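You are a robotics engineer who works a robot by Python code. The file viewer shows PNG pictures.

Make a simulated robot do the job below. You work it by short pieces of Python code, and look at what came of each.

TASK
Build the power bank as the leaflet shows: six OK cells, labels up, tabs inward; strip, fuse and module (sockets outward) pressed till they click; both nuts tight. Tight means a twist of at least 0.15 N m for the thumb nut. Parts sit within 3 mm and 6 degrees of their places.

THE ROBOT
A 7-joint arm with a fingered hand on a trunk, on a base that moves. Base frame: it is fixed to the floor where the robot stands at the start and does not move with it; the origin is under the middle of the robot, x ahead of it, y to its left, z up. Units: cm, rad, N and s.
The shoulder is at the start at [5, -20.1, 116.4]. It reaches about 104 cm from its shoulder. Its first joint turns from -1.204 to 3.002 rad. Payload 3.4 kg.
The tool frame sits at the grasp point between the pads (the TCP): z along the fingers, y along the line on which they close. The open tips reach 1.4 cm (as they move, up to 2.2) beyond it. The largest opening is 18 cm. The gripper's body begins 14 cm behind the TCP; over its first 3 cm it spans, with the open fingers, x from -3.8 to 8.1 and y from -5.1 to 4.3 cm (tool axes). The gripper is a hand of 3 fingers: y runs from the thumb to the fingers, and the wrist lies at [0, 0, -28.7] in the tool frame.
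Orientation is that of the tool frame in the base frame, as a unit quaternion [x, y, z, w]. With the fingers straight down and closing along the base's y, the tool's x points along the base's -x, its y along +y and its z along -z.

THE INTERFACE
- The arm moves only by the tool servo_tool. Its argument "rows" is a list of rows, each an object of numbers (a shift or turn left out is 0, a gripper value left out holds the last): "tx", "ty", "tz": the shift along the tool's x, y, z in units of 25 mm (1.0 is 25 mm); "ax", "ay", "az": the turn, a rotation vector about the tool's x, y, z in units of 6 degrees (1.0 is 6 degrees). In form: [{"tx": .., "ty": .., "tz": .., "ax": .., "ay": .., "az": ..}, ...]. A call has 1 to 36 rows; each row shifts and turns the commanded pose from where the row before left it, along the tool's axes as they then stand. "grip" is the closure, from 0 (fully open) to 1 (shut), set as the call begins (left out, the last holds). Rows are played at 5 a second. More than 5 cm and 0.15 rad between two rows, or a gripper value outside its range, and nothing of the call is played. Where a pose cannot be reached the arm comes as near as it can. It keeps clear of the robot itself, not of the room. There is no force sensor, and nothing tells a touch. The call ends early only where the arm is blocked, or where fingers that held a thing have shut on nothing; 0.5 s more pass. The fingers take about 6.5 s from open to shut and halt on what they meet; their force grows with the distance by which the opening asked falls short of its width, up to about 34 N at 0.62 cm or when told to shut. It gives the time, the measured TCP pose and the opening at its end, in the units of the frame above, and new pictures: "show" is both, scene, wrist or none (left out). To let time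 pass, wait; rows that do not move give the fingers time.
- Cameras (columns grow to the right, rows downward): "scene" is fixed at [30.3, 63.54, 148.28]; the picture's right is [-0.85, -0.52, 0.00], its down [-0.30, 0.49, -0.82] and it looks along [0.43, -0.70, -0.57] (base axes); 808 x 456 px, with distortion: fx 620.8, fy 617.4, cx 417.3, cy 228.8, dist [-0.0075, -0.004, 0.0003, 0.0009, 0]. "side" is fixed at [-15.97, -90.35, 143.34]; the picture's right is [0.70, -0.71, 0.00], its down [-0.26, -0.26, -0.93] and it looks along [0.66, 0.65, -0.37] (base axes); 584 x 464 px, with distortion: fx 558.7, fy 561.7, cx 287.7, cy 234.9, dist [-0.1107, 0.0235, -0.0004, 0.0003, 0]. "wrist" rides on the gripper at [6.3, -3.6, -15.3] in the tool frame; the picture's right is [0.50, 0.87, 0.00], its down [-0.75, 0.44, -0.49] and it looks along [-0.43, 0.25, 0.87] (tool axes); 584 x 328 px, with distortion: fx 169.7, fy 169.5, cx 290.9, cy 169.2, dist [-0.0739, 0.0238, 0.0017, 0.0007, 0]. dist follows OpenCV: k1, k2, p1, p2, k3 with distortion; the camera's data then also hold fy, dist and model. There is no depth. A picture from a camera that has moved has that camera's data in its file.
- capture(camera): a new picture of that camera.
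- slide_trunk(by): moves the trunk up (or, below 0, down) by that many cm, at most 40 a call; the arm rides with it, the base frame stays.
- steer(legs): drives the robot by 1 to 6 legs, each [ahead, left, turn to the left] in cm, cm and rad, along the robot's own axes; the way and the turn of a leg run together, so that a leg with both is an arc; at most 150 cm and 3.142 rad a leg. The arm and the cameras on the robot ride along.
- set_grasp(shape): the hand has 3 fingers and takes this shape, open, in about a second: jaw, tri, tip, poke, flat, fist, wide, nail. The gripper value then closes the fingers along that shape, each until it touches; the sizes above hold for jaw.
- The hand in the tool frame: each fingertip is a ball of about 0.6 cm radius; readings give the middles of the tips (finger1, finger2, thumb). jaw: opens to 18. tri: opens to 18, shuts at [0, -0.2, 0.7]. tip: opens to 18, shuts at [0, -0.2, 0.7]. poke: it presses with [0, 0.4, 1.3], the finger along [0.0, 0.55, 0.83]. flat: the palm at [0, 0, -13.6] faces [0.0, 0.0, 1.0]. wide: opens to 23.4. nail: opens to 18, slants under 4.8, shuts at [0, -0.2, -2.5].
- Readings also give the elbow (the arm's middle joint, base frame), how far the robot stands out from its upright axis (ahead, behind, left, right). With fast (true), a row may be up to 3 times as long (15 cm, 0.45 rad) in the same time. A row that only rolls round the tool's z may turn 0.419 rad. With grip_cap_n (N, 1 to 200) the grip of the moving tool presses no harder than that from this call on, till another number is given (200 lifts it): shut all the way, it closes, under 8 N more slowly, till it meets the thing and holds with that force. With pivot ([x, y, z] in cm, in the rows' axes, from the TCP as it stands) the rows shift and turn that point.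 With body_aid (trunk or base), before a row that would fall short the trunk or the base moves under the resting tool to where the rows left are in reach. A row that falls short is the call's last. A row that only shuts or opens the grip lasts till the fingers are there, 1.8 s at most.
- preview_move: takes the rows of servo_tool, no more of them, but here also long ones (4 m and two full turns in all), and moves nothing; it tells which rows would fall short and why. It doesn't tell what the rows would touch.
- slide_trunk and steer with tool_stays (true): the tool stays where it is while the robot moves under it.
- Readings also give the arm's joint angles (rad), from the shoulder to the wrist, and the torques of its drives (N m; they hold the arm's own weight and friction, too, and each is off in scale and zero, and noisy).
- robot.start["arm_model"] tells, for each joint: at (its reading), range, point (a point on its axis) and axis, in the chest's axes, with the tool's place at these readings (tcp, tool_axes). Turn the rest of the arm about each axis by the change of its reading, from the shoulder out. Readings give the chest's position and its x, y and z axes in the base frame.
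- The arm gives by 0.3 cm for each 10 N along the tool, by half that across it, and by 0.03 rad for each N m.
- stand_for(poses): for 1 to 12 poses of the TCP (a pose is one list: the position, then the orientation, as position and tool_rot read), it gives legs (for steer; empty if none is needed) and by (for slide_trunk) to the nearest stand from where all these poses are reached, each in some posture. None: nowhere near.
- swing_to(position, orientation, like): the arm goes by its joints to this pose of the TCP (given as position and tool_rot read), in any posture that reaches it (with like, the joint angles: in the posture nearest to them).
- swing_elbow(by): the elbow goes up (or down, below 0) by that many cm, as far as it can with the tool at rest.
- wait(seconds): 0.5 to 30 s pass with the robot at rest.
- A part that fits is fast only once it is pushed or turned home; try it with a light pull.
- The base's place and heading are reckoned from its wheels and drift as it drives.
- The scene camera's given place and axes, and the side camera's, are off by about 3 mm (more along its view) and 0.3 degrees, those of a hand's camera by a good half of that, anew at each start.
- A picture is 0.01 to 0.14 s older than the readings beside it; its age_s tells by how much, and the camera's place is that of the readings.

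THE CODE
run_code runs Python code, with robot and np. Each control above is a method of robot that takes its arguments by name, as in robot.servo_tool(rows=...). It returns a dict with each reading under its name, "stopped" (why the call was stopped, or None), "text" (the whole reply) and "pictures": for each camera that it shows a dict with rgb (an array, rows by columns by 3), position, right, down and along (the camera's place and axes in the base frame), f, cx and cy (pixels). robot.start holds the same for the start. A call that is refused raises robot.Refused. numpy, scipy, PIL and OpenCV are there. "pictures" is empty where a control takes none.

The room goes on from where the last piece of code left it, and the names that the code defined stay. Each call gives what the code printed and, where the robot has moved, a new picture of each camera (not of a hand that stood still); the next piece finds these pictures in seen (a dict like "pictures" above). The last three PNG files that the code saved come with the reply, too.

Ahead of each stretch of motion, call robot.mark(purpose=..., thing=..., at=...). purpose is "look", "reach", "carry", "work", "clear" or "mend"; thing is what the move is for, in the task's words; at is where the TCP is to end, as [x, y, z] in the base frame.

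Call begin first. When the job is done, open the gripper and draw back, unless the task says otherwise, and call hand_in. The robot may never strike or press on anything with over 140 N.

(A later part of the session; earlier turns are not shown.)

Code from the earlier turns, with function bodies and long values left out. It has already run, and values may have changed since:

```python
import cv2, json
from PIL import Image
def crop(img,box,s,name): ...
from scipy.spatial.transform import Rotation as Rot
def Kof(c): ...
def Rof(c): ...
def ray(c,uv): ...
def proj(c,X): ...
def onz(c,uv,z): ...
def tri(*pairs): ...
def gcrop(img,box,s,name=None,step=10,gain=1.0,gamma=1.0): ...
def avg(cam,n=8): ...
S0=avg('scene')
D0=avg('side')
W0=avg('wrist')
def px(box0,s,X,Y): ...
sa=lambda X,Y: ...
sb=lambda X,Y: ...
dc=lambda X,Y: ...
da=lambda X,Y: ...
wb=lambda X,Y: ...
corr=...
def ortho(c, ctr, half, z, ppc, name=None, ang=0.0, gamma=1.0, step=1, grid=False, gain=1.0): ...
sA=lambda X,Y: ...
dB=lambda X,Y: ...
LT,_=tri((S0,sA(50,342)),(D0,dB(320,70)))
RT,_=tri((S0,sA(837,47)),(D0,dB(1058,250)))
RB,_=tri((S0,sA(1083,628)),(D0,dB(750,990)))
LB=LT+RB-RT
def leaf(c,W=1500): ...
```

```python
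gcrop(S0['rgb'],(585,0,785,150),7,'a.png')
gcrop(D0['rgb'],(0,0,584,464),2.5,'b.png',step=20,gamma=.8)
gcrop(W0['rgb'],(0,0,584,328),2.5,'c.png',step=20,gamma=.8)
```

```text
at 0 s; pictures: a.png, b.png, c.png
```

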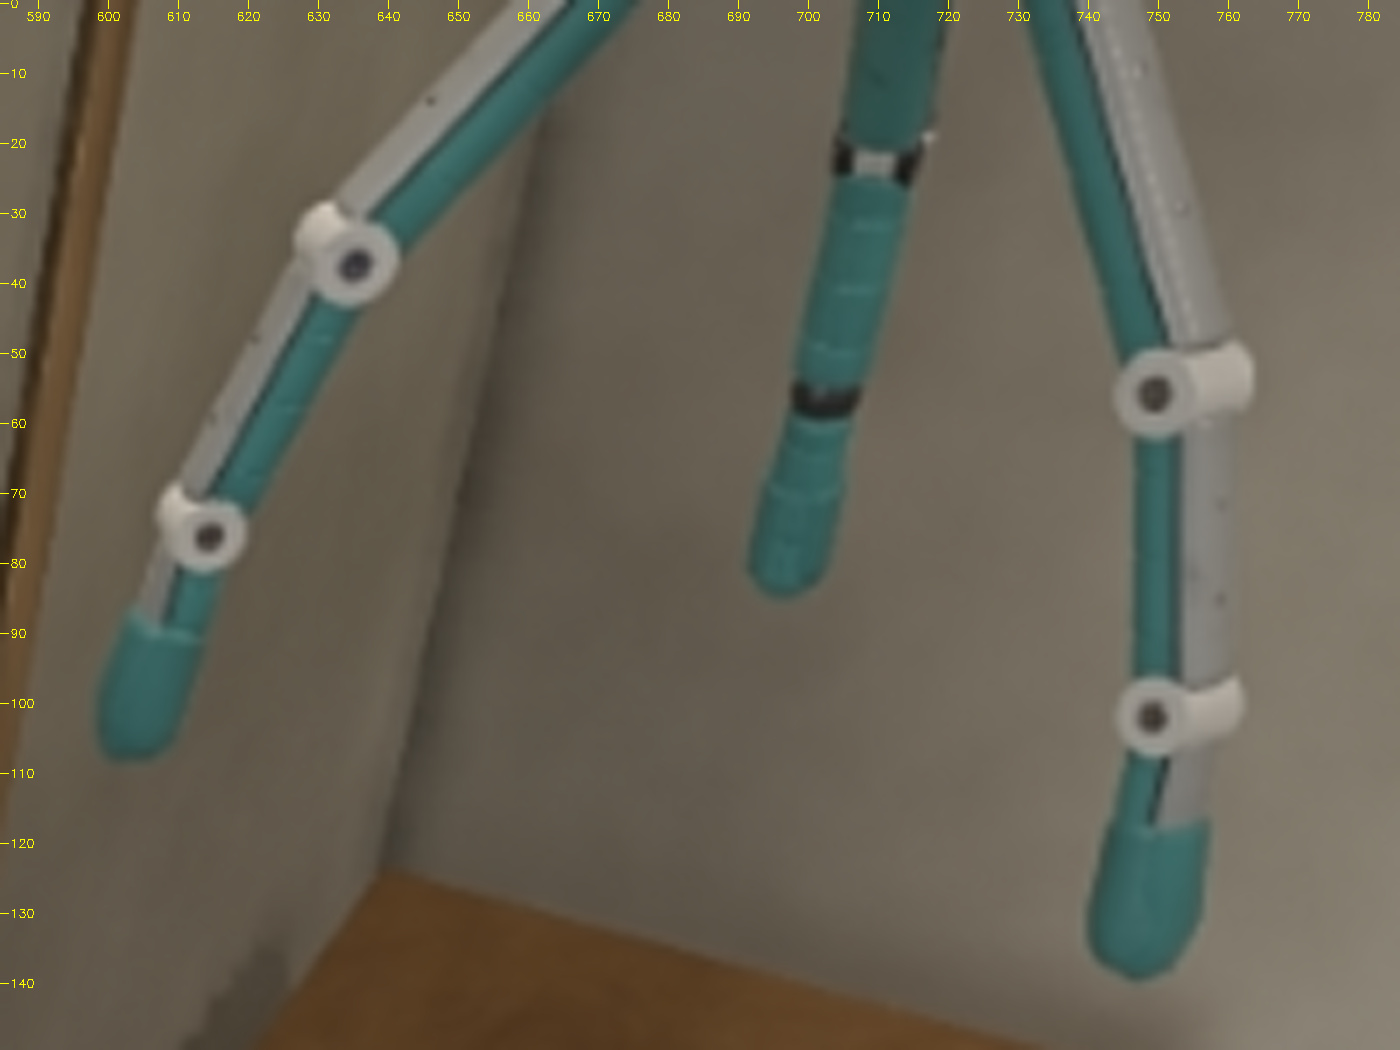

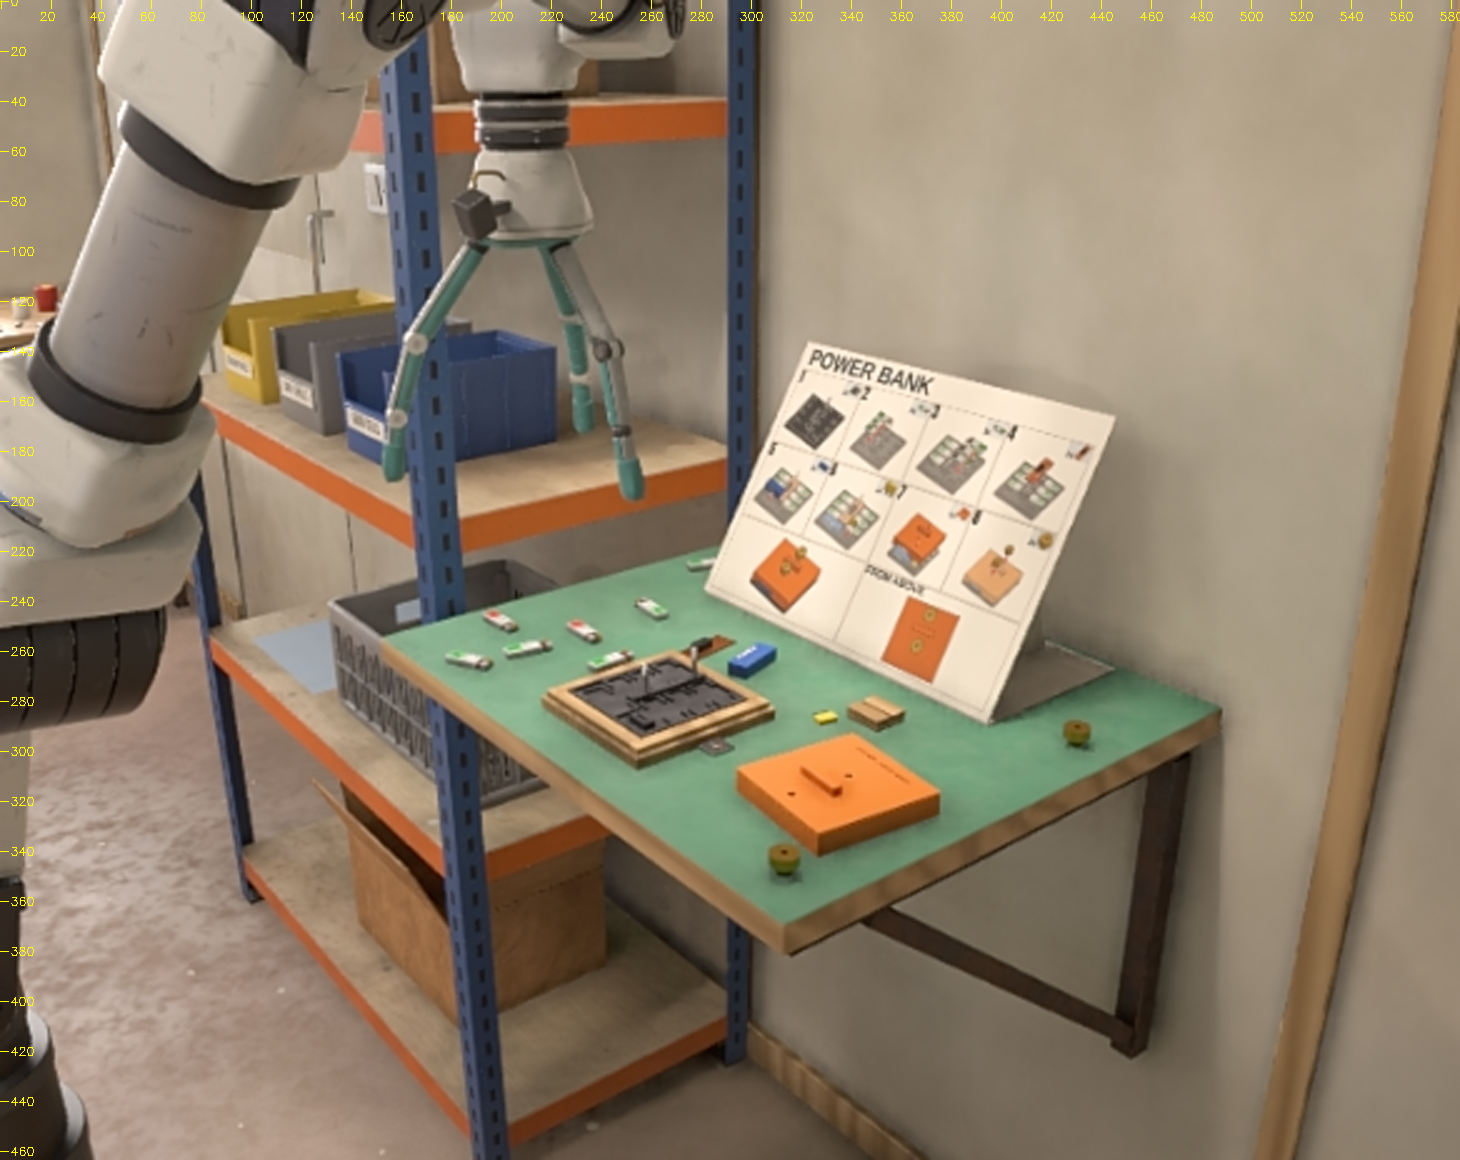

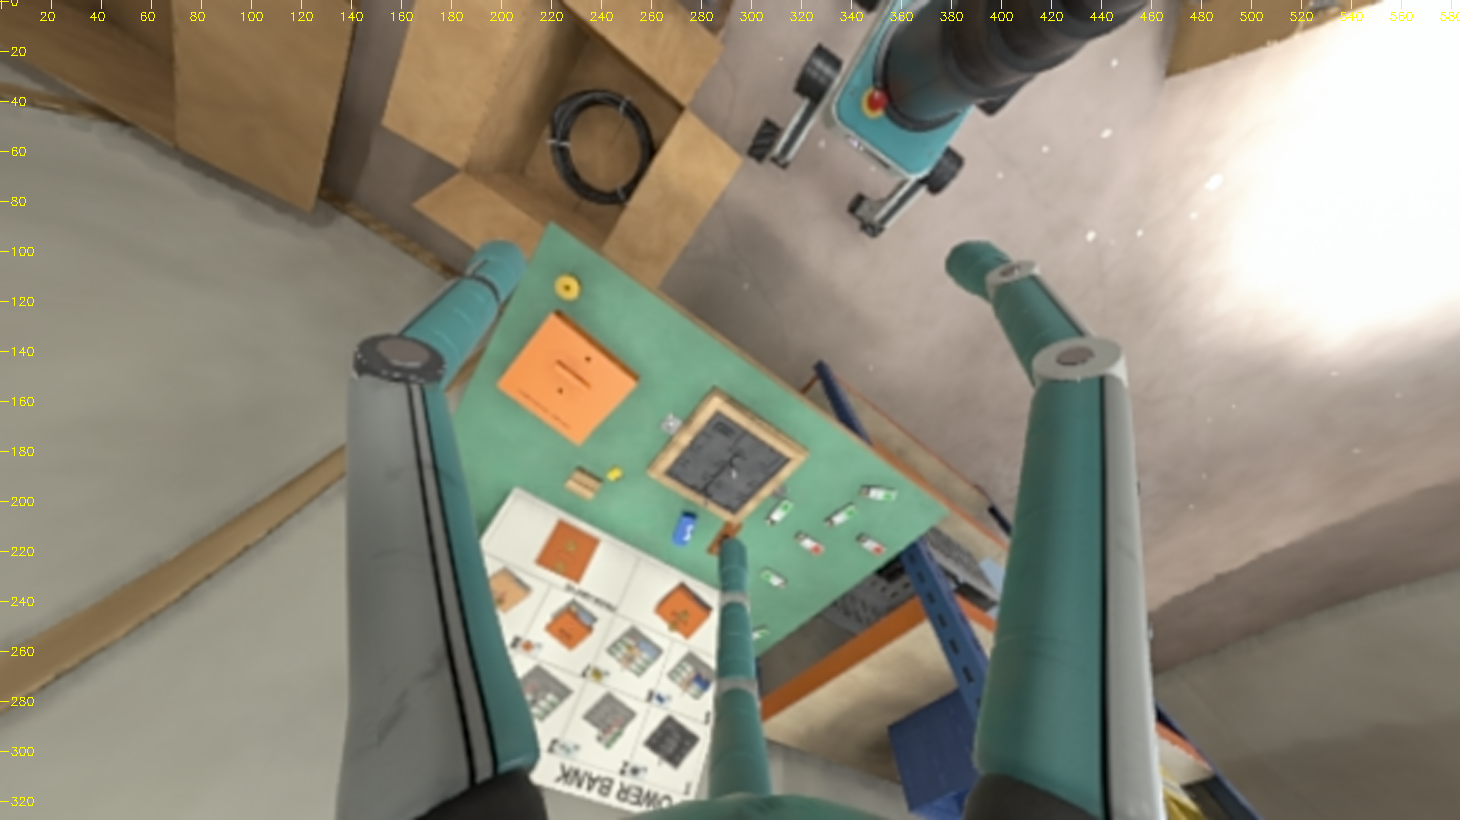

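```python
d25=lambda X,Y:px((0,0),2.5,X,Y)
print('table far right',onz(D0,d25(1222,708),85.1),'near left',onz(D0,d25(380,637),85.1),onz(W0,d25(948,513),85.1))
print('leaf base far right',onz(D0,d25(1115,668),85.2))
print('shelf far corner',tri((S0,(105,251)),(D0,d25(728,459))))
print('shelf edge near',tri((S0,(288,381)),(D0,d25(465,517))))
for z in (95,97,100): print(z,onz(S0,[(105,251),(288,381)],z),onz(D0,[d25(728,459),d25(465,517)],z),onz(W0,[d25(762,718),d25(920,607)],z))
# post
for z in (0,): print('post foot',onz(W0,d25(822,365),z))
print('flap',tri((S0,(493,428)),(W0,d25(655,290))),tri((S0,(742,323)),(W0,d25(568,0))),tri((S0,(786,384)),(W0,d25(724,48))))
for z in (25,30,35): print(z,onz(W0,[d25(743,158),d25(658,287),d25(724,48),d25(690,110)],z))
print('wheels',onz(W0,[d25(760,160),d25(785,167),d25(872,236),d25(850,212),d25(950,180),d25(805,70)],4))
def quat_down(yaw):
    # yaw = heading of tool x in the base
    R=np.array([[np.cos(yaw),np.sin(yaw),0],[np.sin(yaw),-np.cos(yaw),0],[0,0,-1]]).T
    return Rot.from_matrix(R).as_quat()
print(quat_down(np.pi))
for poses in ([[102.5,17.3,86.5,*quat_down(np.radians(205))]],[[92.5,18.6,86.5,*quat_down(np.radians(155))]],[[78.3,13.3,86.5,*quat_down(np.radians(260))]],[[102.5,17.3,86.5,*quat_down(np.radians(205))],[62,-8,88,*quat_down(np.radians(83))],[62,-8,88,*quat_down(np.radians(-97))],[51,-31,87,*quat_down(np.pi)]]):
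    print(robot.stand_for(poses=[[float(x) for x in p] for p in poses]))
```

```text
table far right [101.0634322  -41.93970893  85.1       ] near left [54.5844956  29.44768486 85.1       ] [54.6162818  28.53947299 85.1       ]
leaf base far right [101.78925204 -29.9773676   85.2       ]
shelf far corner (array([104.64939277,  26.64110418,  95.09994612]), [0.55, 0.55])
shelf edge near (array([67.26355809, 30.81995617, 94.90274749]), [0.11, 0.11])
95 [[105.72883727  26.14980282  95.        ]
 [ 67.06681331  30.94982368  95.        ]] [[103.46853888  25.86060738  95.        ]
 [ 67.29960677  30.72915567  95.        ]] [[101.13234117  24.3872139   95.        ]
 [ 64.88807684  27.33569052  95.        ]]
97 [[102.89742446  27.55333875  97.        ]
 [ 65.68667767  32.17317865  97.        ]] [[98.52693612 21.05255577 97.        ]
 [63.85444307 25.71967467 97.        ]] [[97.57481689 21.96884548 97.        ]
 [63.27030447 24.75952298 97.        ]]
100 [[ 98.65030524  29.65864265 100.        ]
 [ 63.61647422  34.0082111  100.        ]] [[ 91.11453197  13.84047836 100.        ]
 [ 58.68669751  18.20545318 100.        ]] [[ 92.23853047  18.34129285 100.        ]
 [ 60.8436459   20.89527166 100.        ]]
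post foot [64.0782753  32.58616916  0.        ]
flap (array([ 63.18065774, -25.2305727 ,  26.21445555]), [0.5, 0.5]) (array([ 23.82983891, -50.1470242 ,  60.16844636]), [1.61, 1.61]) (array([ 17.55870411, -29.24935784,  66.48147439]), [3.44, 3.44])
25 [[ 27.37573179 -21.06855427  25.        ]
 [ 61.94742059 -24.95179487  25.        ]
 [ 12.50872688 -34.38347889  25.        ]
 [ 25.22378322 -35.34745248  25.        ]]
30 [[ 27.71494517 -21.05604825  30.        ]
 [ 60.67670155 -24.75845433  30.        ]
 [ 13.5402661  -33.75092422  30.        ]
 [ 25.66320842 -34.67000755  30.        ]]
35 [[ 28.05415856 -21.04354223  35.        ]
 [ 59.40598252 -24.56511378  35.        ]
 [ 14.57180532 -33.11836956  35.        ]
 [ 26.10263362 -33.99256262  35.        ]]
wheels [[ 24.10800727 -17.02211809   4.        ]
 [ 22.16308718 -10.44925234   4.        ]
 [ 24.01258584  20.28679514   4.        ]
 [ 22.21771974  11.09318999   4.        ]
 [  1.65182511  29.60441496   4.        ]
 [  1.98345529 -17.83721325   4.        ]]
[6.123234e-17 1.000000e+00 0.000000e+00 0.000000e+00]
{'stopped': None, 'text': 'legs: [[37.5, 30.0, 0.0]]\nby: 0.0', 'legs': [[37.5, 30.0, 0.0]], 'by': 0.0, 'pictures': {}}
{'stopped': None, 'text': 'legs: [[30.0, 22.5, 0.0]]\nby: 0.0', 'legs': [[30.0, 22.5, 0.0]], 'by': 0.0, 'pictures': {}}
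{'stopped': None, 'text': 'legs: [[22.5, 7.5, 0.0]]\nby: 0.0', 'legs': [[22.5, 7.5, 0.0]], 'by': 0.0, 'pictures': {}}
{'stopped': None, 'text': 'legs: [[37.5, 30.0, 0.0]]\nby: 0.0', 'legs': [[37.5, 30.0, 0.0]], 'by': 0.0, 'pictures': {}}
at 0 s; pictures: scene, wrist, side
```

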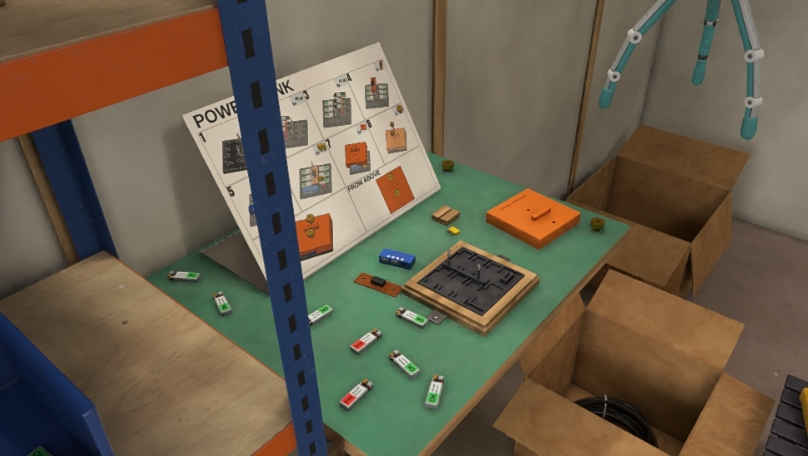

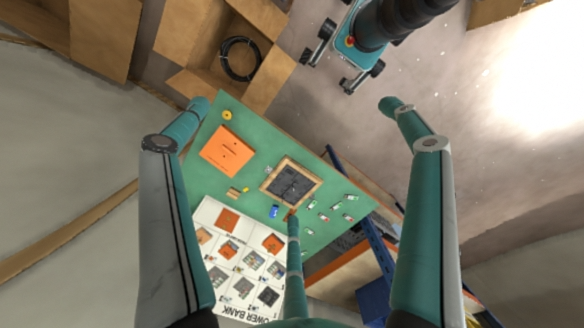

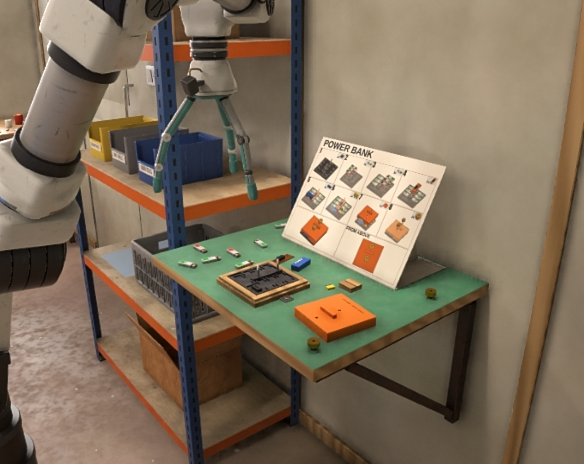

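```python
TA=np.radians(-7.25)
a=ortho(S0,(62.45,-4.8),7,86.9,55,ang=TA,gamma=.8,gain=2)
b=ortho(D0,(62.45,-4.8),7,86.9,55,ang=TA,gamma=.8,gain=1.6)
Image.fromarray(np.hstack([a,b])).save('a.png')
L=[ortho(S0,p,3.5,85.7,55) for p in [(56.4,16.6),(62.4,14.6),(66.3,6.3),(78.3,13.3),(92.5,18.6),(102.5,17.3)]]
Image.fromarray(np.vstack([np.hstack(L[:3]),np.hstack(L[3:])])).save('b.png')
gcrop(S0['rgb'],(345,195,475,305),10,'c.png',gamma=.8)
```

```text
at 0 s; pictures: a.png, b.png, c.png
```

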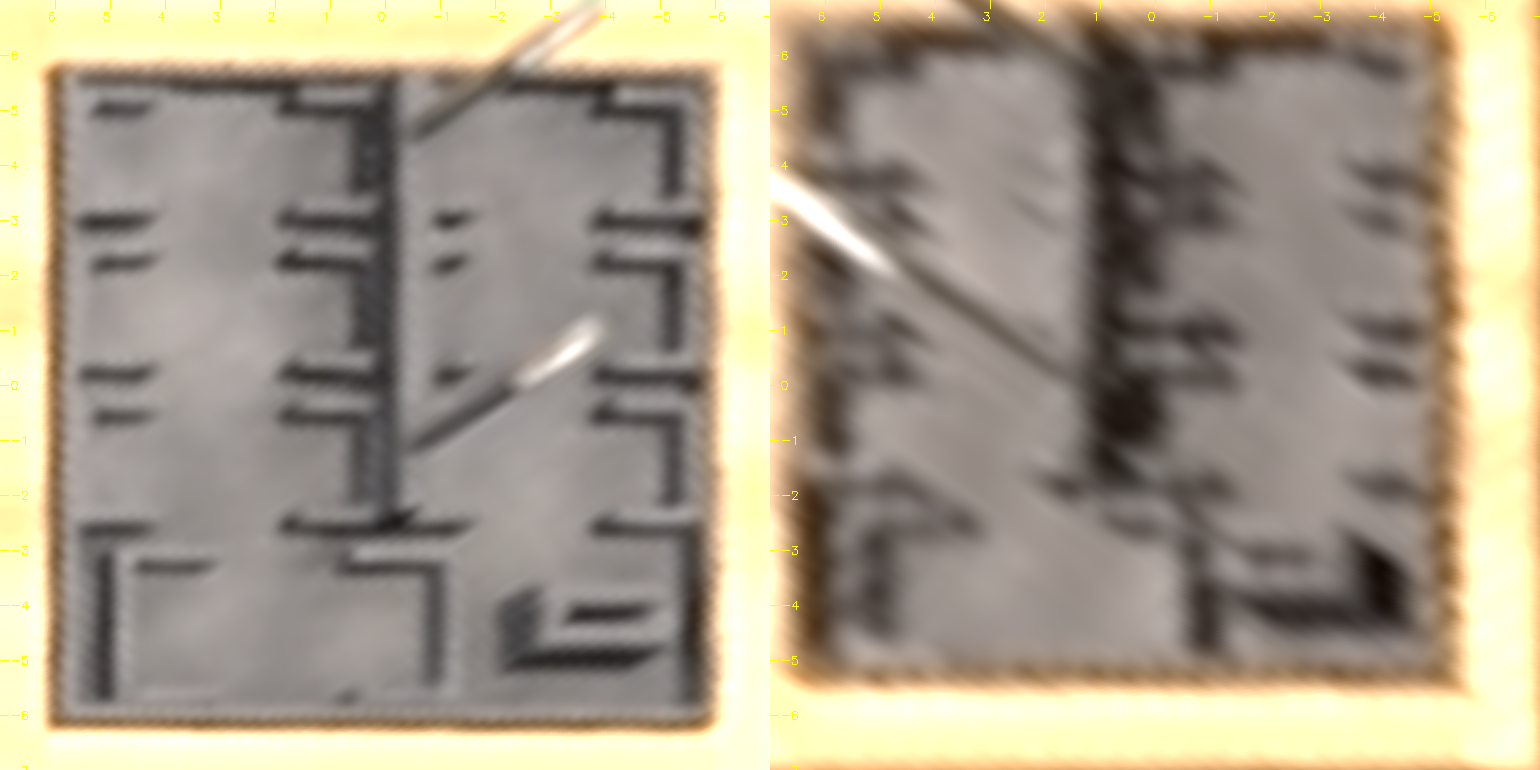

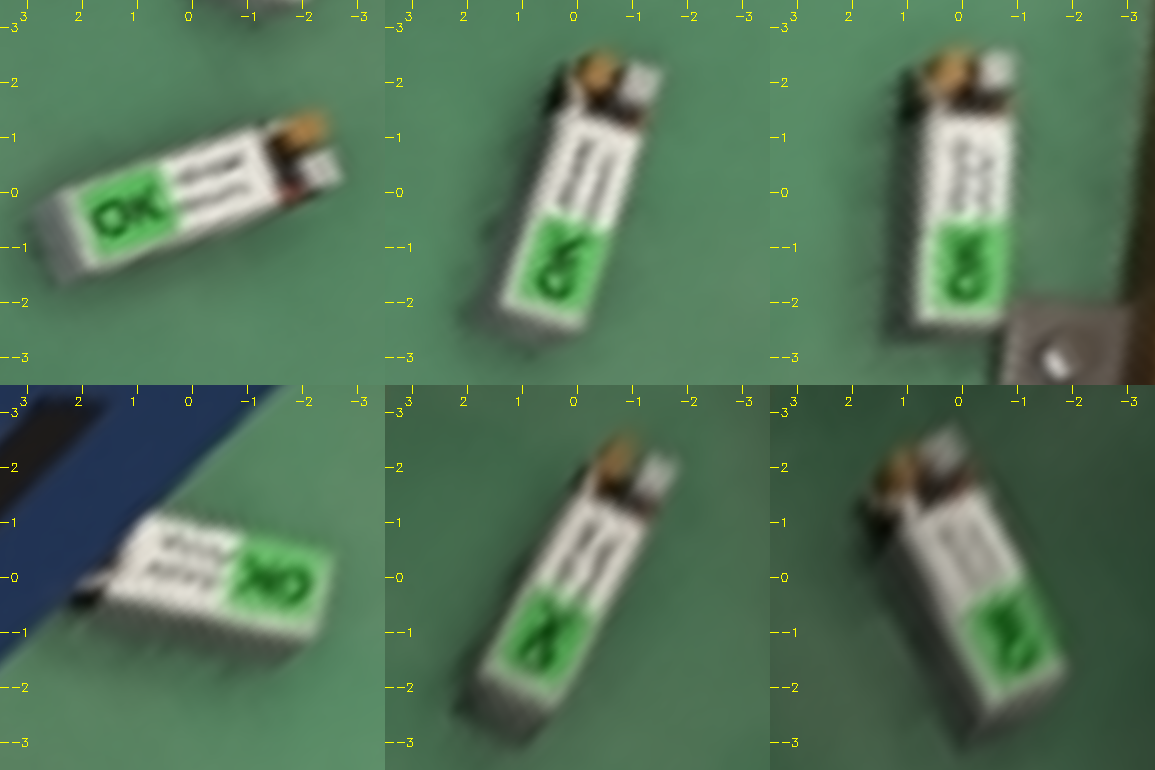

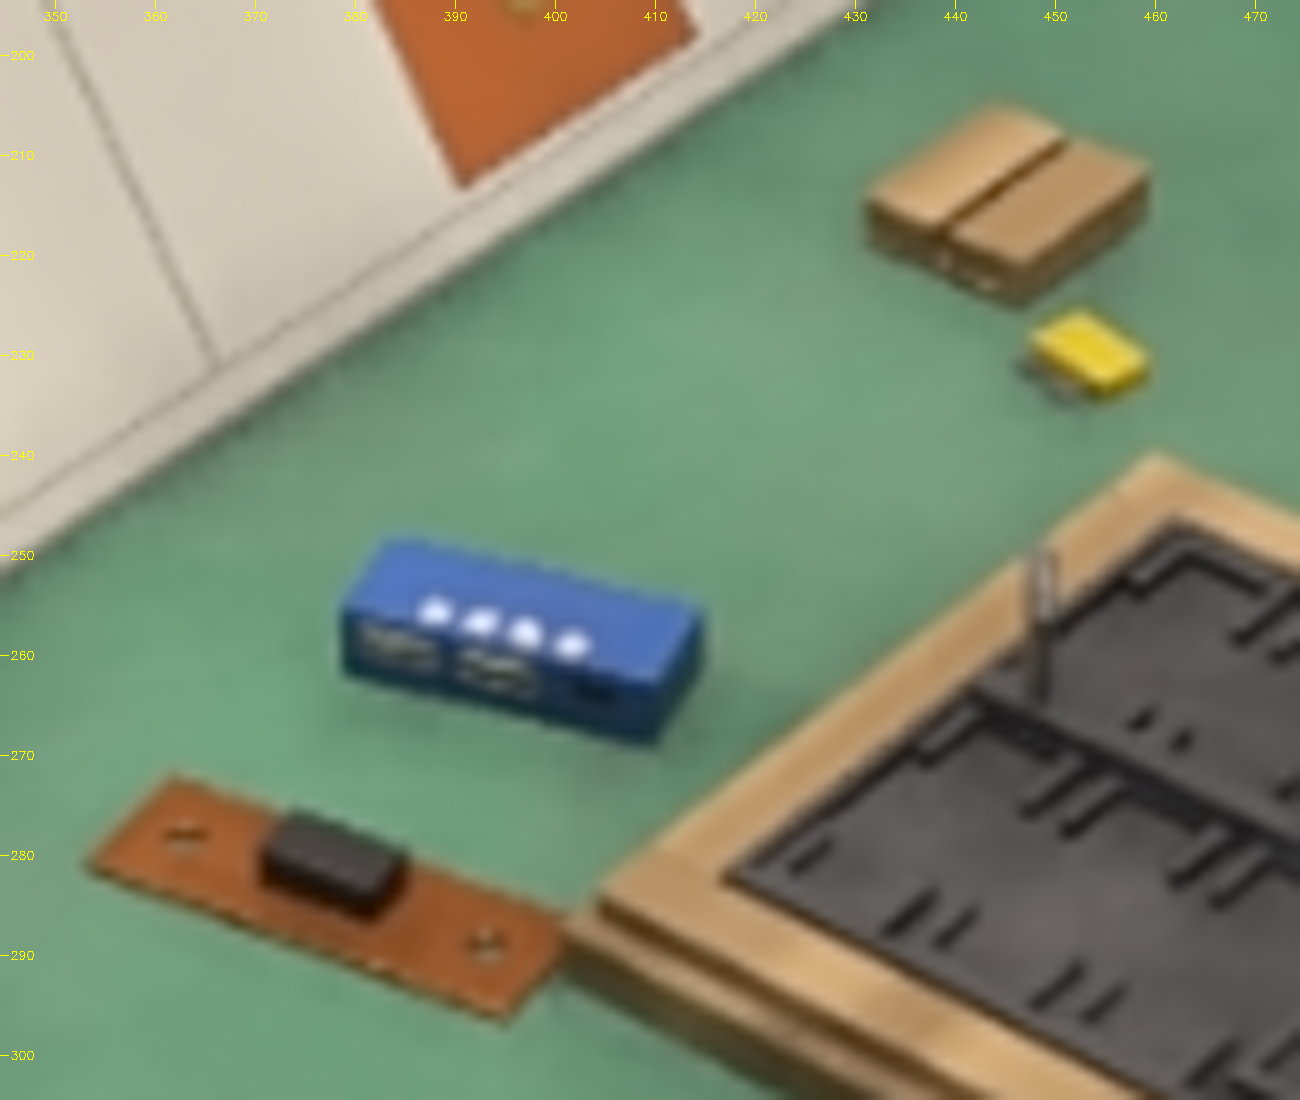

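```python
from scipy.optimize import least_squares
AM=robot.start['arm_model']; Q0=np.array(AM['at']); QR=np.array(AM['range']); JP=np.array(AM['point']); JA=np.array(AM['axis']); JA/=np.linalg.norm(JA,axis=1,keepdims=True)
def fk(q,cp,cA):
    R=np.array(cA).T.copy(); t=np.array(cp,float); pts=[];axs=[]
    for i in range(7):
        pts.append(R@JP[i]+t); axs.append(R@JA[i])
        Ri=Rot.from_rotvec(JA[i]*(q[i]-Q0[i])).as_matrix()
        t=t+R@(JP[i]-Ri@JP[i]); R=R@Ri
    return R@np.array(AM['tcp'])+t, R@np.array(AM['tool_axes']).T, np.array(pts), np.array(axs)
def Rdown(deg): return Rot.from_quat(quat_down(np.radians(deg))).as_matrix()
def ik(p,R,q0,cp,cA):
    def f(q):
        a,b,_,_=fk(q,cp,cA)
        return np.r_[a-p,30*Rot.from_matrix(b@R.T).as_rotvec(),0.3*(q-q0)[:6]]
    lo=QR[:,0].copy(); hi=QR[:,1].copy(); lo[6]=-9; hi[6]=9
    s=least_squares(f,np.clip(q0,lo+1e-3,hi-1e-3),bounds=(lo,hi))
    q=s.x; q[6]=(q[6]+np.pi)%(2*np.pi)-np.pi
    return q,np.linalg.norm(s.fun[:6])
def tiltx(R,deg): return R@Rot.from_rotvec([np.radians(deg),0,0]).as_matrix()
keys={'A':([56.4,16.6,86.4],Rdown(290)),'L':([61.5,-1.7,88.3],Rdown(263)),'B':([62.4,14.6,86.4],Rdown(342)),'E':([92.5,18.6,86.4],Rdown(330)),
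'F':([102,17.3,86.4],tiltx(Rdown(270),22)),'D':([78.3,13.3,86.4],Rdown(258)),'C':([66.3,6.3,86.4],Rdown(178)),'R':([61,-7.5,95],Rdown(263)),
'fuse':([71.8,-16.5,86],tiltx(Rdown(338),55)),'fuseI':([57.8,-7.5,89],tiltx(Rdown(263),-35)),'fuseI2':([57.8,-7.5,89],tiltx(Rdown(83),-35)),
'cov':([60,-26.7,88.7],Rdown(256)),'n1':([51,-31,87],Rdown(200)),'n2':([83.5,-35.5,87],Rdown(200))}
for bx,by,dz in [(26,22,0),(28,24,10),(30,26,18)]:
    cp=np.array(robot.start['chest position'])+[bx,by,dz]; cA=robot.start['chest axes']; print(bx,by,dz)
    for k,(p,R) in keys.items():
        q,e=ik(np.array(p),R,Q0,cp,cA); _,_,pts,axs=fk(q,cp,cA)
        print('  ',k,q.round(2),round(e,2),'elbow',pts[3].round(0),'fore head',round(np.degrees(np.arctan2(axs[4][1],axs[4][0]))))
```

```text
26 22 0
   A [-1.13  2.57  1.18  2.32 -1.49  1.23  1.33] 0.03 elbow [ 63. -17. 127.] fore head 96
   L [-0.38  2.32  0.23  2.29 -1.24  0.89  1.  ] 0.01 elbow [ 46. -26. 138.] fore head 50
   B [-0.93  2.57  0.92  2.19 -1.36  1.06  0.15] 0.01 elbow [ 61. -17. 132.] fore head 81
   E [-1.15  2.57  1.06  1.47 -1.24  1.1  -0.28] 8.2 elbow [ 64. -17. 125.] fore head 45
   F [-1.15  2.57  1.04  1.47 -1.55  0.86  0.89] 7.74 elbow [ 64. -17. 125.] fore head 44
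   D [-1.1   2.57  1.02  1.71 -1.29  1.2   1.2 ] 0.02 elbow [ 63. -17. 127.] fore head 57
   C [-0.63  2.57  0.45  2.15 -1.15  0.8   2.6 ] 0.01 elbow [ 55. -18. 139.] fore head 57
   R [-0.01  2.2   0.01  2.25 -1.12  1.11  0.74] 0.01 elbow [ 37. -29. 138.] fore head 35
   fuse [-0.62  1.32  0.43  1.59 -0.76  1.16 -1.65] 0.01 elbow [ 28. -36. 108.] fore head -5
   fuseI [-0.59  2.38  0.11  1.9  -0.73  1.3   0.4 ] 0.0 elbow [ 51. -24. 136.] fore head 26
   fuseI2 [ 0.69  2.05 -0.83  2.51 -1.8   0.74 -2.25] 7.57 elbow [ 24. -33. 130.] fore head 35
   cov [ 0.14  2.3  -0.69  2.01 -0.97  0.82  0.15] 0.01 elbow [ 33. -28. 140.] fore head -5
   n1 [ 0.27  2.4  -1.07  2.09 -0.88  0.65  0.83] 0.01 elbow [ 28. -26. 143.] fore head -22
   n2 [-0.76  2.23  0.09  1.1  -0.71  1.11  0.86] 0.01 elbow [ 51. -28. 129.] fore head -20
28 24 10
   A [-1.15  2.57  0.88  2.36 -1.74  0.98  1.39] 2.07 elbow [ 66. -15. 135.] fore head 100
   L [-0.66  2.26  0.23  2.29 -1.58  0.78  1.19] 0.01 elbow [ 53. -25. 142.] fore head 61
   B [-1.15  2.57  0.86  2.21 -1.66  0.99  0.3 ] 0.01 elbow [ 66. -15. 135.] fore head 89
   E [-1.15  2.57  0.84  1.54 -1.21  0.87 -0.29] 9.04 elbow [ 66. -15. 135.] fore head 45
   F [-1.15  2.57  0.84  1.53 -1.57  0.65  0.96] 9.18 elbow [ 66. -15. 135.] fore head 44
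   D [-1.15  2.57  0.83  1.77 -1.38  0.96  1.24] 0.84 elbow [ 66. -15. 135.] fore head 59
   C [-0.87  2.57  0.42  2.15 -1.47  0.67  2.82] 0.01 elbow [ 62. -16. 143.] fore head 70
   R [-0.18  2.14 -0.11  2.29 -1.38  0.91  0.83] 0.01 elbow [ 42. -29. 145.] fore head 41
   fuse [-0.62  1.43  0.05  1.49 -0.44  1.   -2.06] 0.0 elbow [ 32. -34. 120.] fore head -6
   fuseI [-0.81  2.35  0.09  1.87 -0.82  1.11  0.37] 0.0 elbow [ 56. -23. 140.] fore head 30
   fuseI2 [ 2.22  2.57 -2.35  2.51 -2.2   1.08 -2.96] 5.1 elbow [  8. -19. 108.] fore head 5
   cov [-0.07  2.19 -0.74  1.96 -1.05  0.58  0.15] 0.01 elbow [ 39. -29. 146.] fore head -5
   n1 [ 0.05  2.24 -1.13  2.02 -0.88  0.39  0.77] 0.01 elbow [ 35. -28. 148.] fore head -26
   n2 [-0.95  2.18  0.11  1.08 -0.66  0.94  0.8 ] 0.01 elbow [ 54. -27. 135.] fore head -24
30 26 18
   A [-1.15  2.57  0.62  2.35 -1.94  0.75  1.42] 5.16 elbow [ 67. -13. 142.] fore head 102
   L [-0.92  2.2   0.28  2.23 -1.85  0.74  1.33] 0.01 elbow [ 56. -25. 144.] fore head 69
   B [-1.15  2.57  0.62  2.21 -1.83  0.74  0.34] 3.05 elbow [ 67. -13. 142.] fore head 92
   E [-1.15  2.57  0.66  1.6  -1.2   0.67 -0.31] 10.74 elbow [ 67. -13. 142.] fore head 44
   F [-1.15  2.57  0.68  1.57 -1.61  0.49  1.02] 11.39 elbow [ 67. -13. 142.] fore head 43
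   D [-1.15  2.57  0.61  1.81 -1.42  0.71  1.25] 3.29 elbow [ 67. -13. 142.] fore head 60
   C [-1.08  2.54  0.44  2.1  -1.75  0.64  3.  ] 0.01 elbow [ 66. -15. 144.] fore head 80
   R [-0.37  2.04 -0.13  2.27 -1.63  0.83  0.93] 0.01 elbow [ 45. -29. 148.] fore head 46
   fuse [-0.26  1.25 -0.27  1.28 -0.59  1.1  -2.12] 0.01 elbow [ 33. -30. 121.] fore head -14
   fuseI [-1.01  2.34  0.09  1.8  -0.85  0.97  0.32] 0.0 elbow [ 60. -22. 143.] fore head 33
   fuseI2 [ 2.1   2.57 -2.56  2.51 -2.57  0.9  -2.78] 0.77 elbow [  8. -17. 119.] fore head 10
   cov [-0.28  2.08 -0.71  1.87 -1.1   0.44  0.14] 0.01 elbow [ 43. -29. 149.] fore head -6
   n1 [-0.12  2.08 -1.13  1.91 -0.82  0.24  0.67] 0.01 elbow [ 40. -29. 150.] fore head -32
   n2 [-1.15  2.19  0.08  1.02 -0.48  0.8   0.66] 0.01 elbow [ 57. -25. 138.] fore head -32
at 0 s; pictures: none, as the robot has not moved
```

```python
def Rz(a): return Rot.from_rotvec([0,0,a]).as_matrix()
def chest_at(bx,by,h,dz):
    cp=Rz(h)@(np.array(robot.start['chest position'])-[-.17,-.27,0])+[bx,by,dz]
    return cp,(Rz(h)@np.array(robot.start['chest axes']).T).T
for st in [(14,14,.6,5),(16,12,.75,5),(16,16,.75,12),(14,8,.9,8)]:
    cp,cA=chest_at(*st); print(st,'shoulder',fk(Q0,cp,cA)[2][1].round(0))
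    for k,(p,R) in keys.items():
        q,e=ik(np.array(p),R,Q0,cp,cA); _,_,pts,axs=fk(q,cp,cA)
        print('  ',k,q.round(2),round(e,2),'elbow',pts[3].round(0),'fore head',round(np.degrees(np.arctan2(axs[4][1],axs[4][0]))))
print(onz(W0,d25(1165,77),0),onz(W0,d25(1165,77),30))
```

```text
(14, 14, 0.6, 5) shoulder [ 29.   1. 121.]
   A [-0.64  2.41  0.3   2.25 -1.4   0.75  1.3 ] 0.01 elbow [ 62.  -8. 141.] fore head 94
   L [ 0.02  2.26 -0.58  2.24 -1.26  0.68  1.05] 0.01 elbow [ 51. -22. 144.] fore head 53
   B [-0.59  2.33  0.2   2.12 -1.3   0.77  0.13] 0.01 elbow [ 61. -11. 140.] fore head 79
   E [-1.04  2.53  0.25  1.04 -0.57  1.01 -0.58] 0.01 elbow [ 67.   0. 132.] fore head 27
   F [-1.03  2.53  0.22  1.07 -0.83  0.65  0.65] 0.0 elbow [ 66.  -0. 132.] fore head 26
   D [-0.71  2.34  0.15  1.66 -0.96  0.83  1.04] 0.0 elbow [ 63. -10. 138.] fore head 48
   C [-0.36  2.13 -0.06  2.07 -1.33  0.85  2.73] 0.01 elbow [ 58. -20. 138.] fore head 64
   R [ 0.31  2.44 -0.87  2.25 -1.01  0.74  0.66] 0.01 elbow [ 41. -24. 149.] fore head 31
   fuse [-0.36  2.06 -1.12  1.51 -2.16 -1.24  0.46] 0.02 elbow [ 56. -24. 135.] fore head -50
   fuseI [-0.17  2.16 -0.67  1.85 -0.64  1.16  0.33] 0.01 elbow [ 54. -22. 140.] fore head 24
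   fuseI2 [ 1.78  2.41 -1.84  2.51 -2.09  1.13 -2.25] 6.94 elbow [ 24. -37. 117.] fore head 41
   cov [ 0.37  2.41 -1.47  2.03 -0.73  0.53  0.01] 0.01 elbow [ 40. -26. 147.] fore head -14
   n1 [ 0.56  2.49 -1.78  2.09 -0.82  0.46  0.84] 0.01 elbow [ 33. -28. 147.] fore head -22
   n2 [-0.07  1.97 -0.95  1.09 -0.49  0.97  0.79] 0.01 elbow [ 53. -27. 133.] fore head -25
(16, 12, 0.75, 5) shoulder [ 33.   1. 121.]
   A [-0.57  2.27  0.24  2.34 -1.52  0.82  1.48] 0.01 elbow [ 66.  -8. 139.] fore head 105
   L [ 0.14  2.37 -0.86  2.35 -1.27  0.53  1.08] 0.01 elbow [ 54. -19. 147.] fore head 55
   B [-0.45  2.17  0.08  2.22 -1.43  0.84  0.29] 0.01 elbow [ 65. -12. 138.] fore head 89
   E [-0.89  2.35  0.17  1.22 -0.7   0.95 -0.46] 0.0 elbow [ 70.  -2. 134.] fore head 33
   F [-0.87  2.37  0.12  1.24 -1.01  0.62  0.82] 0.0 elbow [ 70.  -2. 134.] fore head 33
   D [-0.51  2.17  0.01  1.78 -1.11  0.86  1.19] 0.0 elbow [ 66. -12. 137.] fore head 56
   C [-0.11  2.17 -0.41  2.19 -1.34  0.74  2.81] 0.01 elbow [ 61. -18. 141.] fore head 69
   R [ 0.45  2.56 -1.13  2.36 -1.02  0.67  0.64] 0.01 elbow [ 43. -22. 150.] fore head 30
   fuse [-0.32  2.02 -1.42  1.57 -2.   -1.39  0.31] 0.02 elbow [ 62. -21. 134.] fore head -75
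   fuseI [-0.05  2.27 -1.01  2.   -0.5   1.    0.18] 0.01 elbow [ 58. -18. 144.] fore head 16
   fuseI2 [ 1.36  2.57 -1.76  2.51 -2.04  0.76 -2.16] 8.9 elbow [ 28. -36. 130.] fore head 40
   cov [ 0.57  2.52 -1.74  2.09 -0.82  0.52  0.03] 0.01 elbow [ 40. -27. 147.] fore head -12
   n1 [-0.31  2.39 -1.65  2.12 -2.11 -0.54  2.52] 0.02 elbow [ 60. -13. 145.] fore head -106
   n2 [ 0.12  2.1  -1.43  1.3  -0.2   0.81  0.61] 0.01 elbow [ 57. -24. 138.] fore head -35
(16, 16, 0.75, 12) shoulder [ 33.   5. 128.]
   A [-0.75  2.14  0.22  2.34 -1.8   0.81  1.57] 0.01 elbow [ 68.  -6. 140.] fore head 110
   L [-0.07  2.27 -0.92  2.27 -1.46  0.33  1.18] 0.01 elbow [ 59. -14. 150.] fore head 61
   B [-0.58  2.05  0.04  2.2  -1.66  0.8   0.34] 0.01 elbow [ 67. -11. 140.] fore head 92
   E [-1.    2.29  0.15  1.22 -0.7   0.83 -0.52] 0.0 elbow [ 71.   1. 137.] fore head 30
   F [-1.    2.31  0.11  1.22 -1.02  0.5   0.8 ] 0.01 elbow [ 71.   1. 138.] fore head 28
   D [-0.62  2.09 -0.03  1.75 -1.2   0.74  1.17] 0.01 elbow [ 67.  -9. 141.] fore head 55
   C [-0.25  2.11 -0.49  2.13 -1.5   0.59  2.84] 0.01 elbow [ 63. -14. 145.] fore head 71
   R [ 0.29  2.45 -1.29  2.3  -1.07  0.41  0.56] 0.01 elbow [ 48. -18. 156.] fore head 25
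   fuse [-0.73  1.83 -1.15  1.32 -1.9  -1.49  0.29] 0.01 elbow [ 64. -18. 132.] fore head -81
   fuseI [-0.21  2.16 -1.04  1.9  -0.46  0.88  0.04] 0.01 elbow [ 62. -14. 146.] fore head 0
   fuseI2 [ 1.49  2.57 -2.09  2.51 -2.51  0.75 -1.96] 5.43 elbow [ 27. -33. 132.] fore head 44
   cov [ 0.56  2.34 -1.91  1.98 -0.66  0.35 -0.19] 0.02 elbow [ 45. -25. 150.] fore head -25
   n1 [-0.43  2.15 -1.61  1.94 -1.92 -0.6   2.36] 0.02 elbow [ 63. -13. 144.] fore head -115
   n2 [-0.13  1.95 -1.42  1.19  0.13  0.76  0.36] 0.01 elbow [ 61. -20. 139.] fore head -49
(14, 8, 0.9, 8) shoulder [ 33.  -0. 124.]
   A [-0.58  2.17  0.15  2.29 -1.59  0.82  1.53] 0.01 elbow [ 68.  -7. 140.] fore head 108
   L [ 0.07  2.34 -0.96  2.32 -1.31  0.41  1.18] 0.01 elbow [ 57. -16. 149.] fore head 61
   B [-0.42  2.09 -0.04  2.17 -1.49  0.82  0.34] 0.01 elbow [ 67. -12. 139.] fore head 92
   E [-0.91  2.23  0.12  1.16 -0.7   0.93 -0.46] 0.01 elbow [ 70.  -2. 134.] fore head 33
   F [-0.9   2.25  0.07  1.18 -1.01  0.61  0.83] 0.0 elbow [ 70.  -1. 135.] fore head 32
   D [-0.46  2.07 -0.12  1.73 -1.15  0.84  1.22] 0.0 elbow [ 67. -12. 138.] fore head 58
   C [-0.13  2.18 -0.56  2.14 -1.33  0.61  2.84] 0.01 elbow [ 63. -15. 144.] fore head 71
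   R [ 0.41  2.54 -1.26  2.35 -1.05  0.55  0.72] 0.01 elbow [ 47. -22. 153.] fore head 34
   fuse [-0.54  1.91 -1.43  1.54 -1.79 -1.52  0.23] 0.02 elbow [ 66. -19. 132.] fore head -88
   fuseI [-0.08  2.24 -1.15  1.99 -0.37  0.9   0.09] 0.01 elbow [ 61. -16. 145.] fore head 7
   fuseI2 [ 1.5   2.57 -1.9   2.51 -2.23  0.91 -1.98] 8.78 elbow [ 32. -39. 128.] fore head 50
   cov [ 0.65  2.51 -1.9   2.09 -0.88  0.45  0.12] 0.01 elbow [ 42. -29. 149.] fore head -7
   n1 [-0.23  2.27 -1.78  2.11 -1.96 -0.53  2.41] 0.02 elbow [ 61. -15. 146.] fore head -112
   n2 [ 0.11  2.08 -1.64  1.35  0.08  0.73  0.46] 0.01 elbow [ 60. -22. 140.] fore head -44
[-44.47585468  62.11923639   0.        ] [-26.54070593  43.32663163  30.        ]
at 0 s; pictures: none, as the robot has not moved
```

```python
from scipy.spatial.transform import Slerp
print({k:v for k,v in robot.start.items() if k not in('pictures','arm_model','text')})
print({k:v for k,v in robot.capture(camera='wrist').items() if k!='pictures'})
class St: pass
S=St(); S.r=robot.start; S.log=[]
def upd(r,quiet=False):
    S.r=r; S.p=np.array(r['position'],float); S.R=Rot.from_quat(r['tool_rot']).as_matrix()
    S.log.append({k:v for k,v in r.items() if k not in('pictures','arm_model')})
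    if not quiet:
        print('t',r['time_s'],'p',S.p.round(2),'yaw',round(np.degrees(np.arctan2(S.R[1,0],S.R[0,0]))%360,1),'z',S.R[:,2].round(3),'w',r['grip_width'],'stopped',r['stopped'])
        print('   tips',r['fingertips'],'\n   q',r['joint angles'],'tau',r['joint torques'])
    return r
upd(robot.start)
S.cp=S.p.copy(); S.cR=S.R.copy()
def mkrows(wps,p0,R0,step=3.0,astep=0.13):
    # wps: list of (p,R[,step]); straight pieces
    rows=[]; p=np.array(p0,float); R=R0.copy()
    for w in wps:
        pt=np.array(w[0],float); Rt=R if w[1] is None else w[1]; st=w[2] if len(w)>2 else step
        rv=Rot.from_matrix(R.T@Rt).as_rotvec()
        n=max(1,int(np.ceil(max(np.linalg.norm(pt-p)/st,np.linalg.norm(rv)/astep)-1e-6)))
        d=(pt-p)/n
        for i in range(n):
            t=R.T@d/2.5; a=np.degrees(rv/n)/6
            rows.append(dict(tx=float(t[0]),ty=float(t[1]),tz=float(t[2]),ax=float(a[0]),ay=float(a[1]),az=float(a[2])))
            R=R@Rot.from_rotvec(rv/n).as_matrix()
        p=pt
    return rows
def go(wps,frm='meas',preview=False,step=3.0,astep=0.13,quiet=False,**kw):
    p0,R0=(S.p,S.R) if frm=='meas' else (S.cp,S.cR)
    rows=mkrows(wps,p0,R0,step,astep)
    if preview:
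        print(len(rows),robot.preview_move(rows=rows)['text']); return
    r=upd(robot.servo_tool(rows=rows,**kw),quiet)
    S.cp=np.array(wps[-1][0],float)
    S.cR=R0
    for w in wps:
        if w[1] is not None: S.cR=w[1]
    if not quiet: print('   rows',len(rows),'err',(S.p-S.cp).round(2),np.degrees(Rot.from_matrix(S.R@S.cR.T).as_rotvec()).round(2))
    return r
go([([59,-4,96],Rdown(205))],preview=True)
```

```text
{'stopped': None, 'time_s': 0.0, 'position': [40.9, -17.06, 117.14], 'tool_rot': [-0.001, 1.0, 0.0, 0.0], 'grip_width': 17.99, 'shape': 'jaw', 'fingertips': [[8.3, 4.75, 0.73], [-8.28, 4.71, 0.7], [0.01, -9.63, 0.73]], 'joint angles': [-0.068, 2.567, 0.483, 1.868, -0.593, 1.426, 2.138], 'joint torques': [12.57, 6.2, 5.61, -5.63, 0.67, -0.12, 0.01], 'elbow': [13.16, -40.13, 148.64], 'trunk travel left (down, up)': [-27.1, 27.1], 'robot x, y, heading': [-0.17, -0.27, 0.003], 'stands out': [50.2, 25.5, 23.5, 48.8], 'chest position': [3.28, -0.42, 116.45], 'chest axes': [[0.9948, 0.0004, -0.1018], [0.0, 1.0, 0.004], [0.1018, -0.004, 0.9948]]}
{'stopped': None, 'text': 'taken', 'taken': ''}
t 0.0 p [ 40.9  -17.06 117.14] yaw 180.1 z [ 0.  0. -1.] w 17.99 stopped None
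   tips [[8.3, 4.75, 0.73], [-8.28, 4.71, 0.7], [0.01, -9.63, 0.73]] 
   q [-0.068, 2.567, 0.483, 1.868, -0.593, 1.426, 2.138] tau [12.57, 6.2, 5.61, -5.63, 0.67, -0.12, 0.01]
11 would fall short: row 9, 10, 11 (row 9: joint 1, 2 at its end (1 is at the shoulder); short by 2.0 cm and 0.035 rad; another posture of the arm reaches the last pose; with body_aid the robot looks for a place from which the rows are in reach)
fingertips at the last pose, as now bent (base frame): [[49.4, -3.1, 95.4], [64.5, 3.9, 95.4], [63.0, -12.7, 95.4]]
at 0 s; pictures: scene, wrist, side
```

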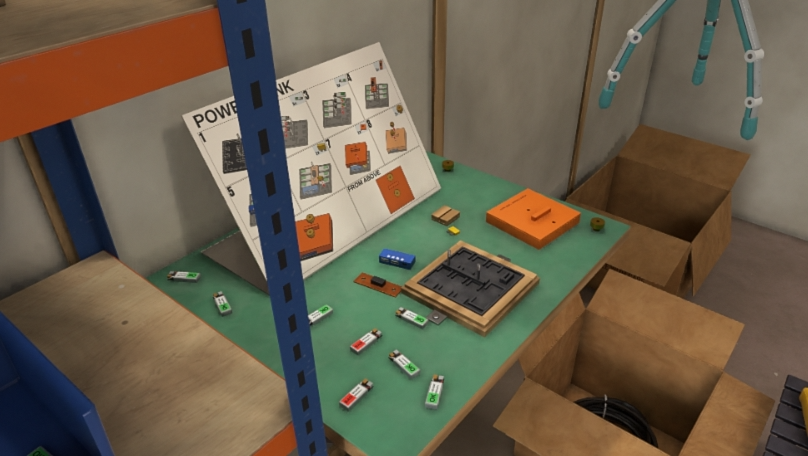

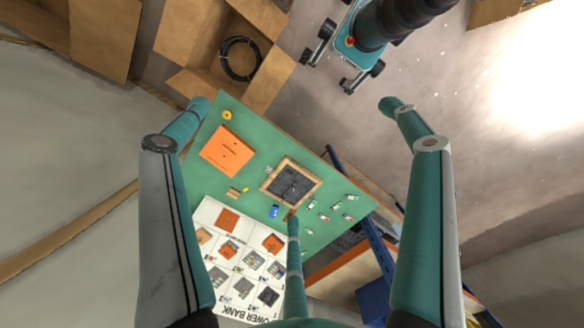

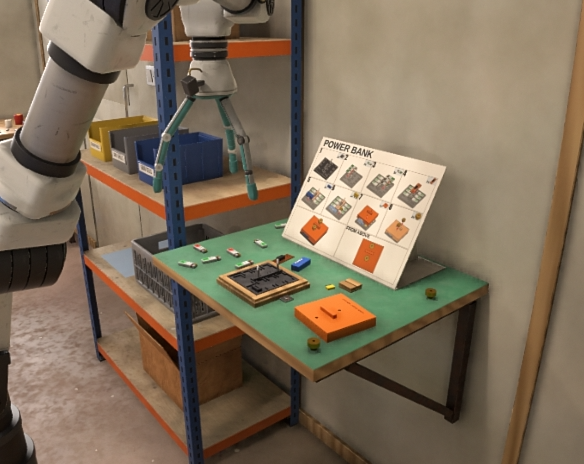

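```python
robot.mark(purpose='reach',thing='first OK cell',at=[56.4,16.6,86.4])
go([([55,-12,101],Rdown(205))],preview=True)
go([([55,-12,101],Rdown(205))])
W1=avg('wrist',12); S1=avg('scene',3); D1=avg('side',3); r1=S.r
upd(robot.steer(legs=[[17.8,8.9,0.72]],tool_stays=True))
print(S.r['text'])
W2=avg('wrist',12); S2=avg('scene',3); D2=avg('side',3); r2=S.r
```

```text
8 every row is in reach
fingertips at the last pose, as now bent (base frame): [[45.4, -11.1, 100.3], [60.5, -4.1, 100.3], [59.0, -20.7, 100.3]]
t 3.0 p [ 54.98 -11.85 101.07] yaw 205.0 z [-0.005  0.003 -1.   ] w 17.99 stopped None
   tips [[8.3, 4.75, 0.73], [-8.28, 4.71, 0.7], [0.01, -9.63, 0.73]] 
   q [-0.796, 2.562, 0.934, 1.604, -1.016, 1.363, 1.918] tau [22.9, 2.71, 8.57, -2.99, 0.71, -0.03, -0.03]
   rows 8 err [-0.02  0.15  0.07] [ 0.17  0.27 -0.04]
t 7.1 p [ 55.17 -11.71 101.1 ] yaw 205.2 z [ 0.002  0.    -1.   ] w 17.99 stopped None
   tips [[8.3, 4.75, 0.73], [-8.28, 4.71, 0.7], [0.01, -9.63, 0.73]] 
   q [-0.262, 1.611, 0.744, 2.147, -1.33, 1.868, 2.194] tau [8.97, 15.75, 8.1, -0.61, 0.75, -0.22, -0.09]
time_s: 7.1
position: [55.17, -11.71, 101.1]
tool_rot: [-0.218, 0.976, 0.0, 0.001]
grip_width: 17.99
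shape: jaw
fingertips: [[8.3, 4.75, 0.73], [-8.28, 4.71, 0.7], [0.01, -9.63, 0.73]]
joint angles: [-0.262, 1.611, 0.744, 2.147, -1.33, 1.868, 2.194]
joint torques: [8.97, 15.75, 8.1, -0.61, 0.75, -0.22, -0.09]
elbow: [41.08, -42.43, 119.04]
trunk travel left (down, up): [-27.2, 27.0]
robot x, y, heading: [9.33, 7.08, 0.428]
stands out: [43.2, 28.6, 26.2, 66.4]
chest position: [12.49, 7.88, 116.53]
chest axes: [[0.9048, 0.4136, -0.1009], [-0.4152, 0.9097, 0.0056], [0.0941, 0.0369, 0.9949]]
cut short: leg 1
at 7 s; pictures: scene, wrist, side
```

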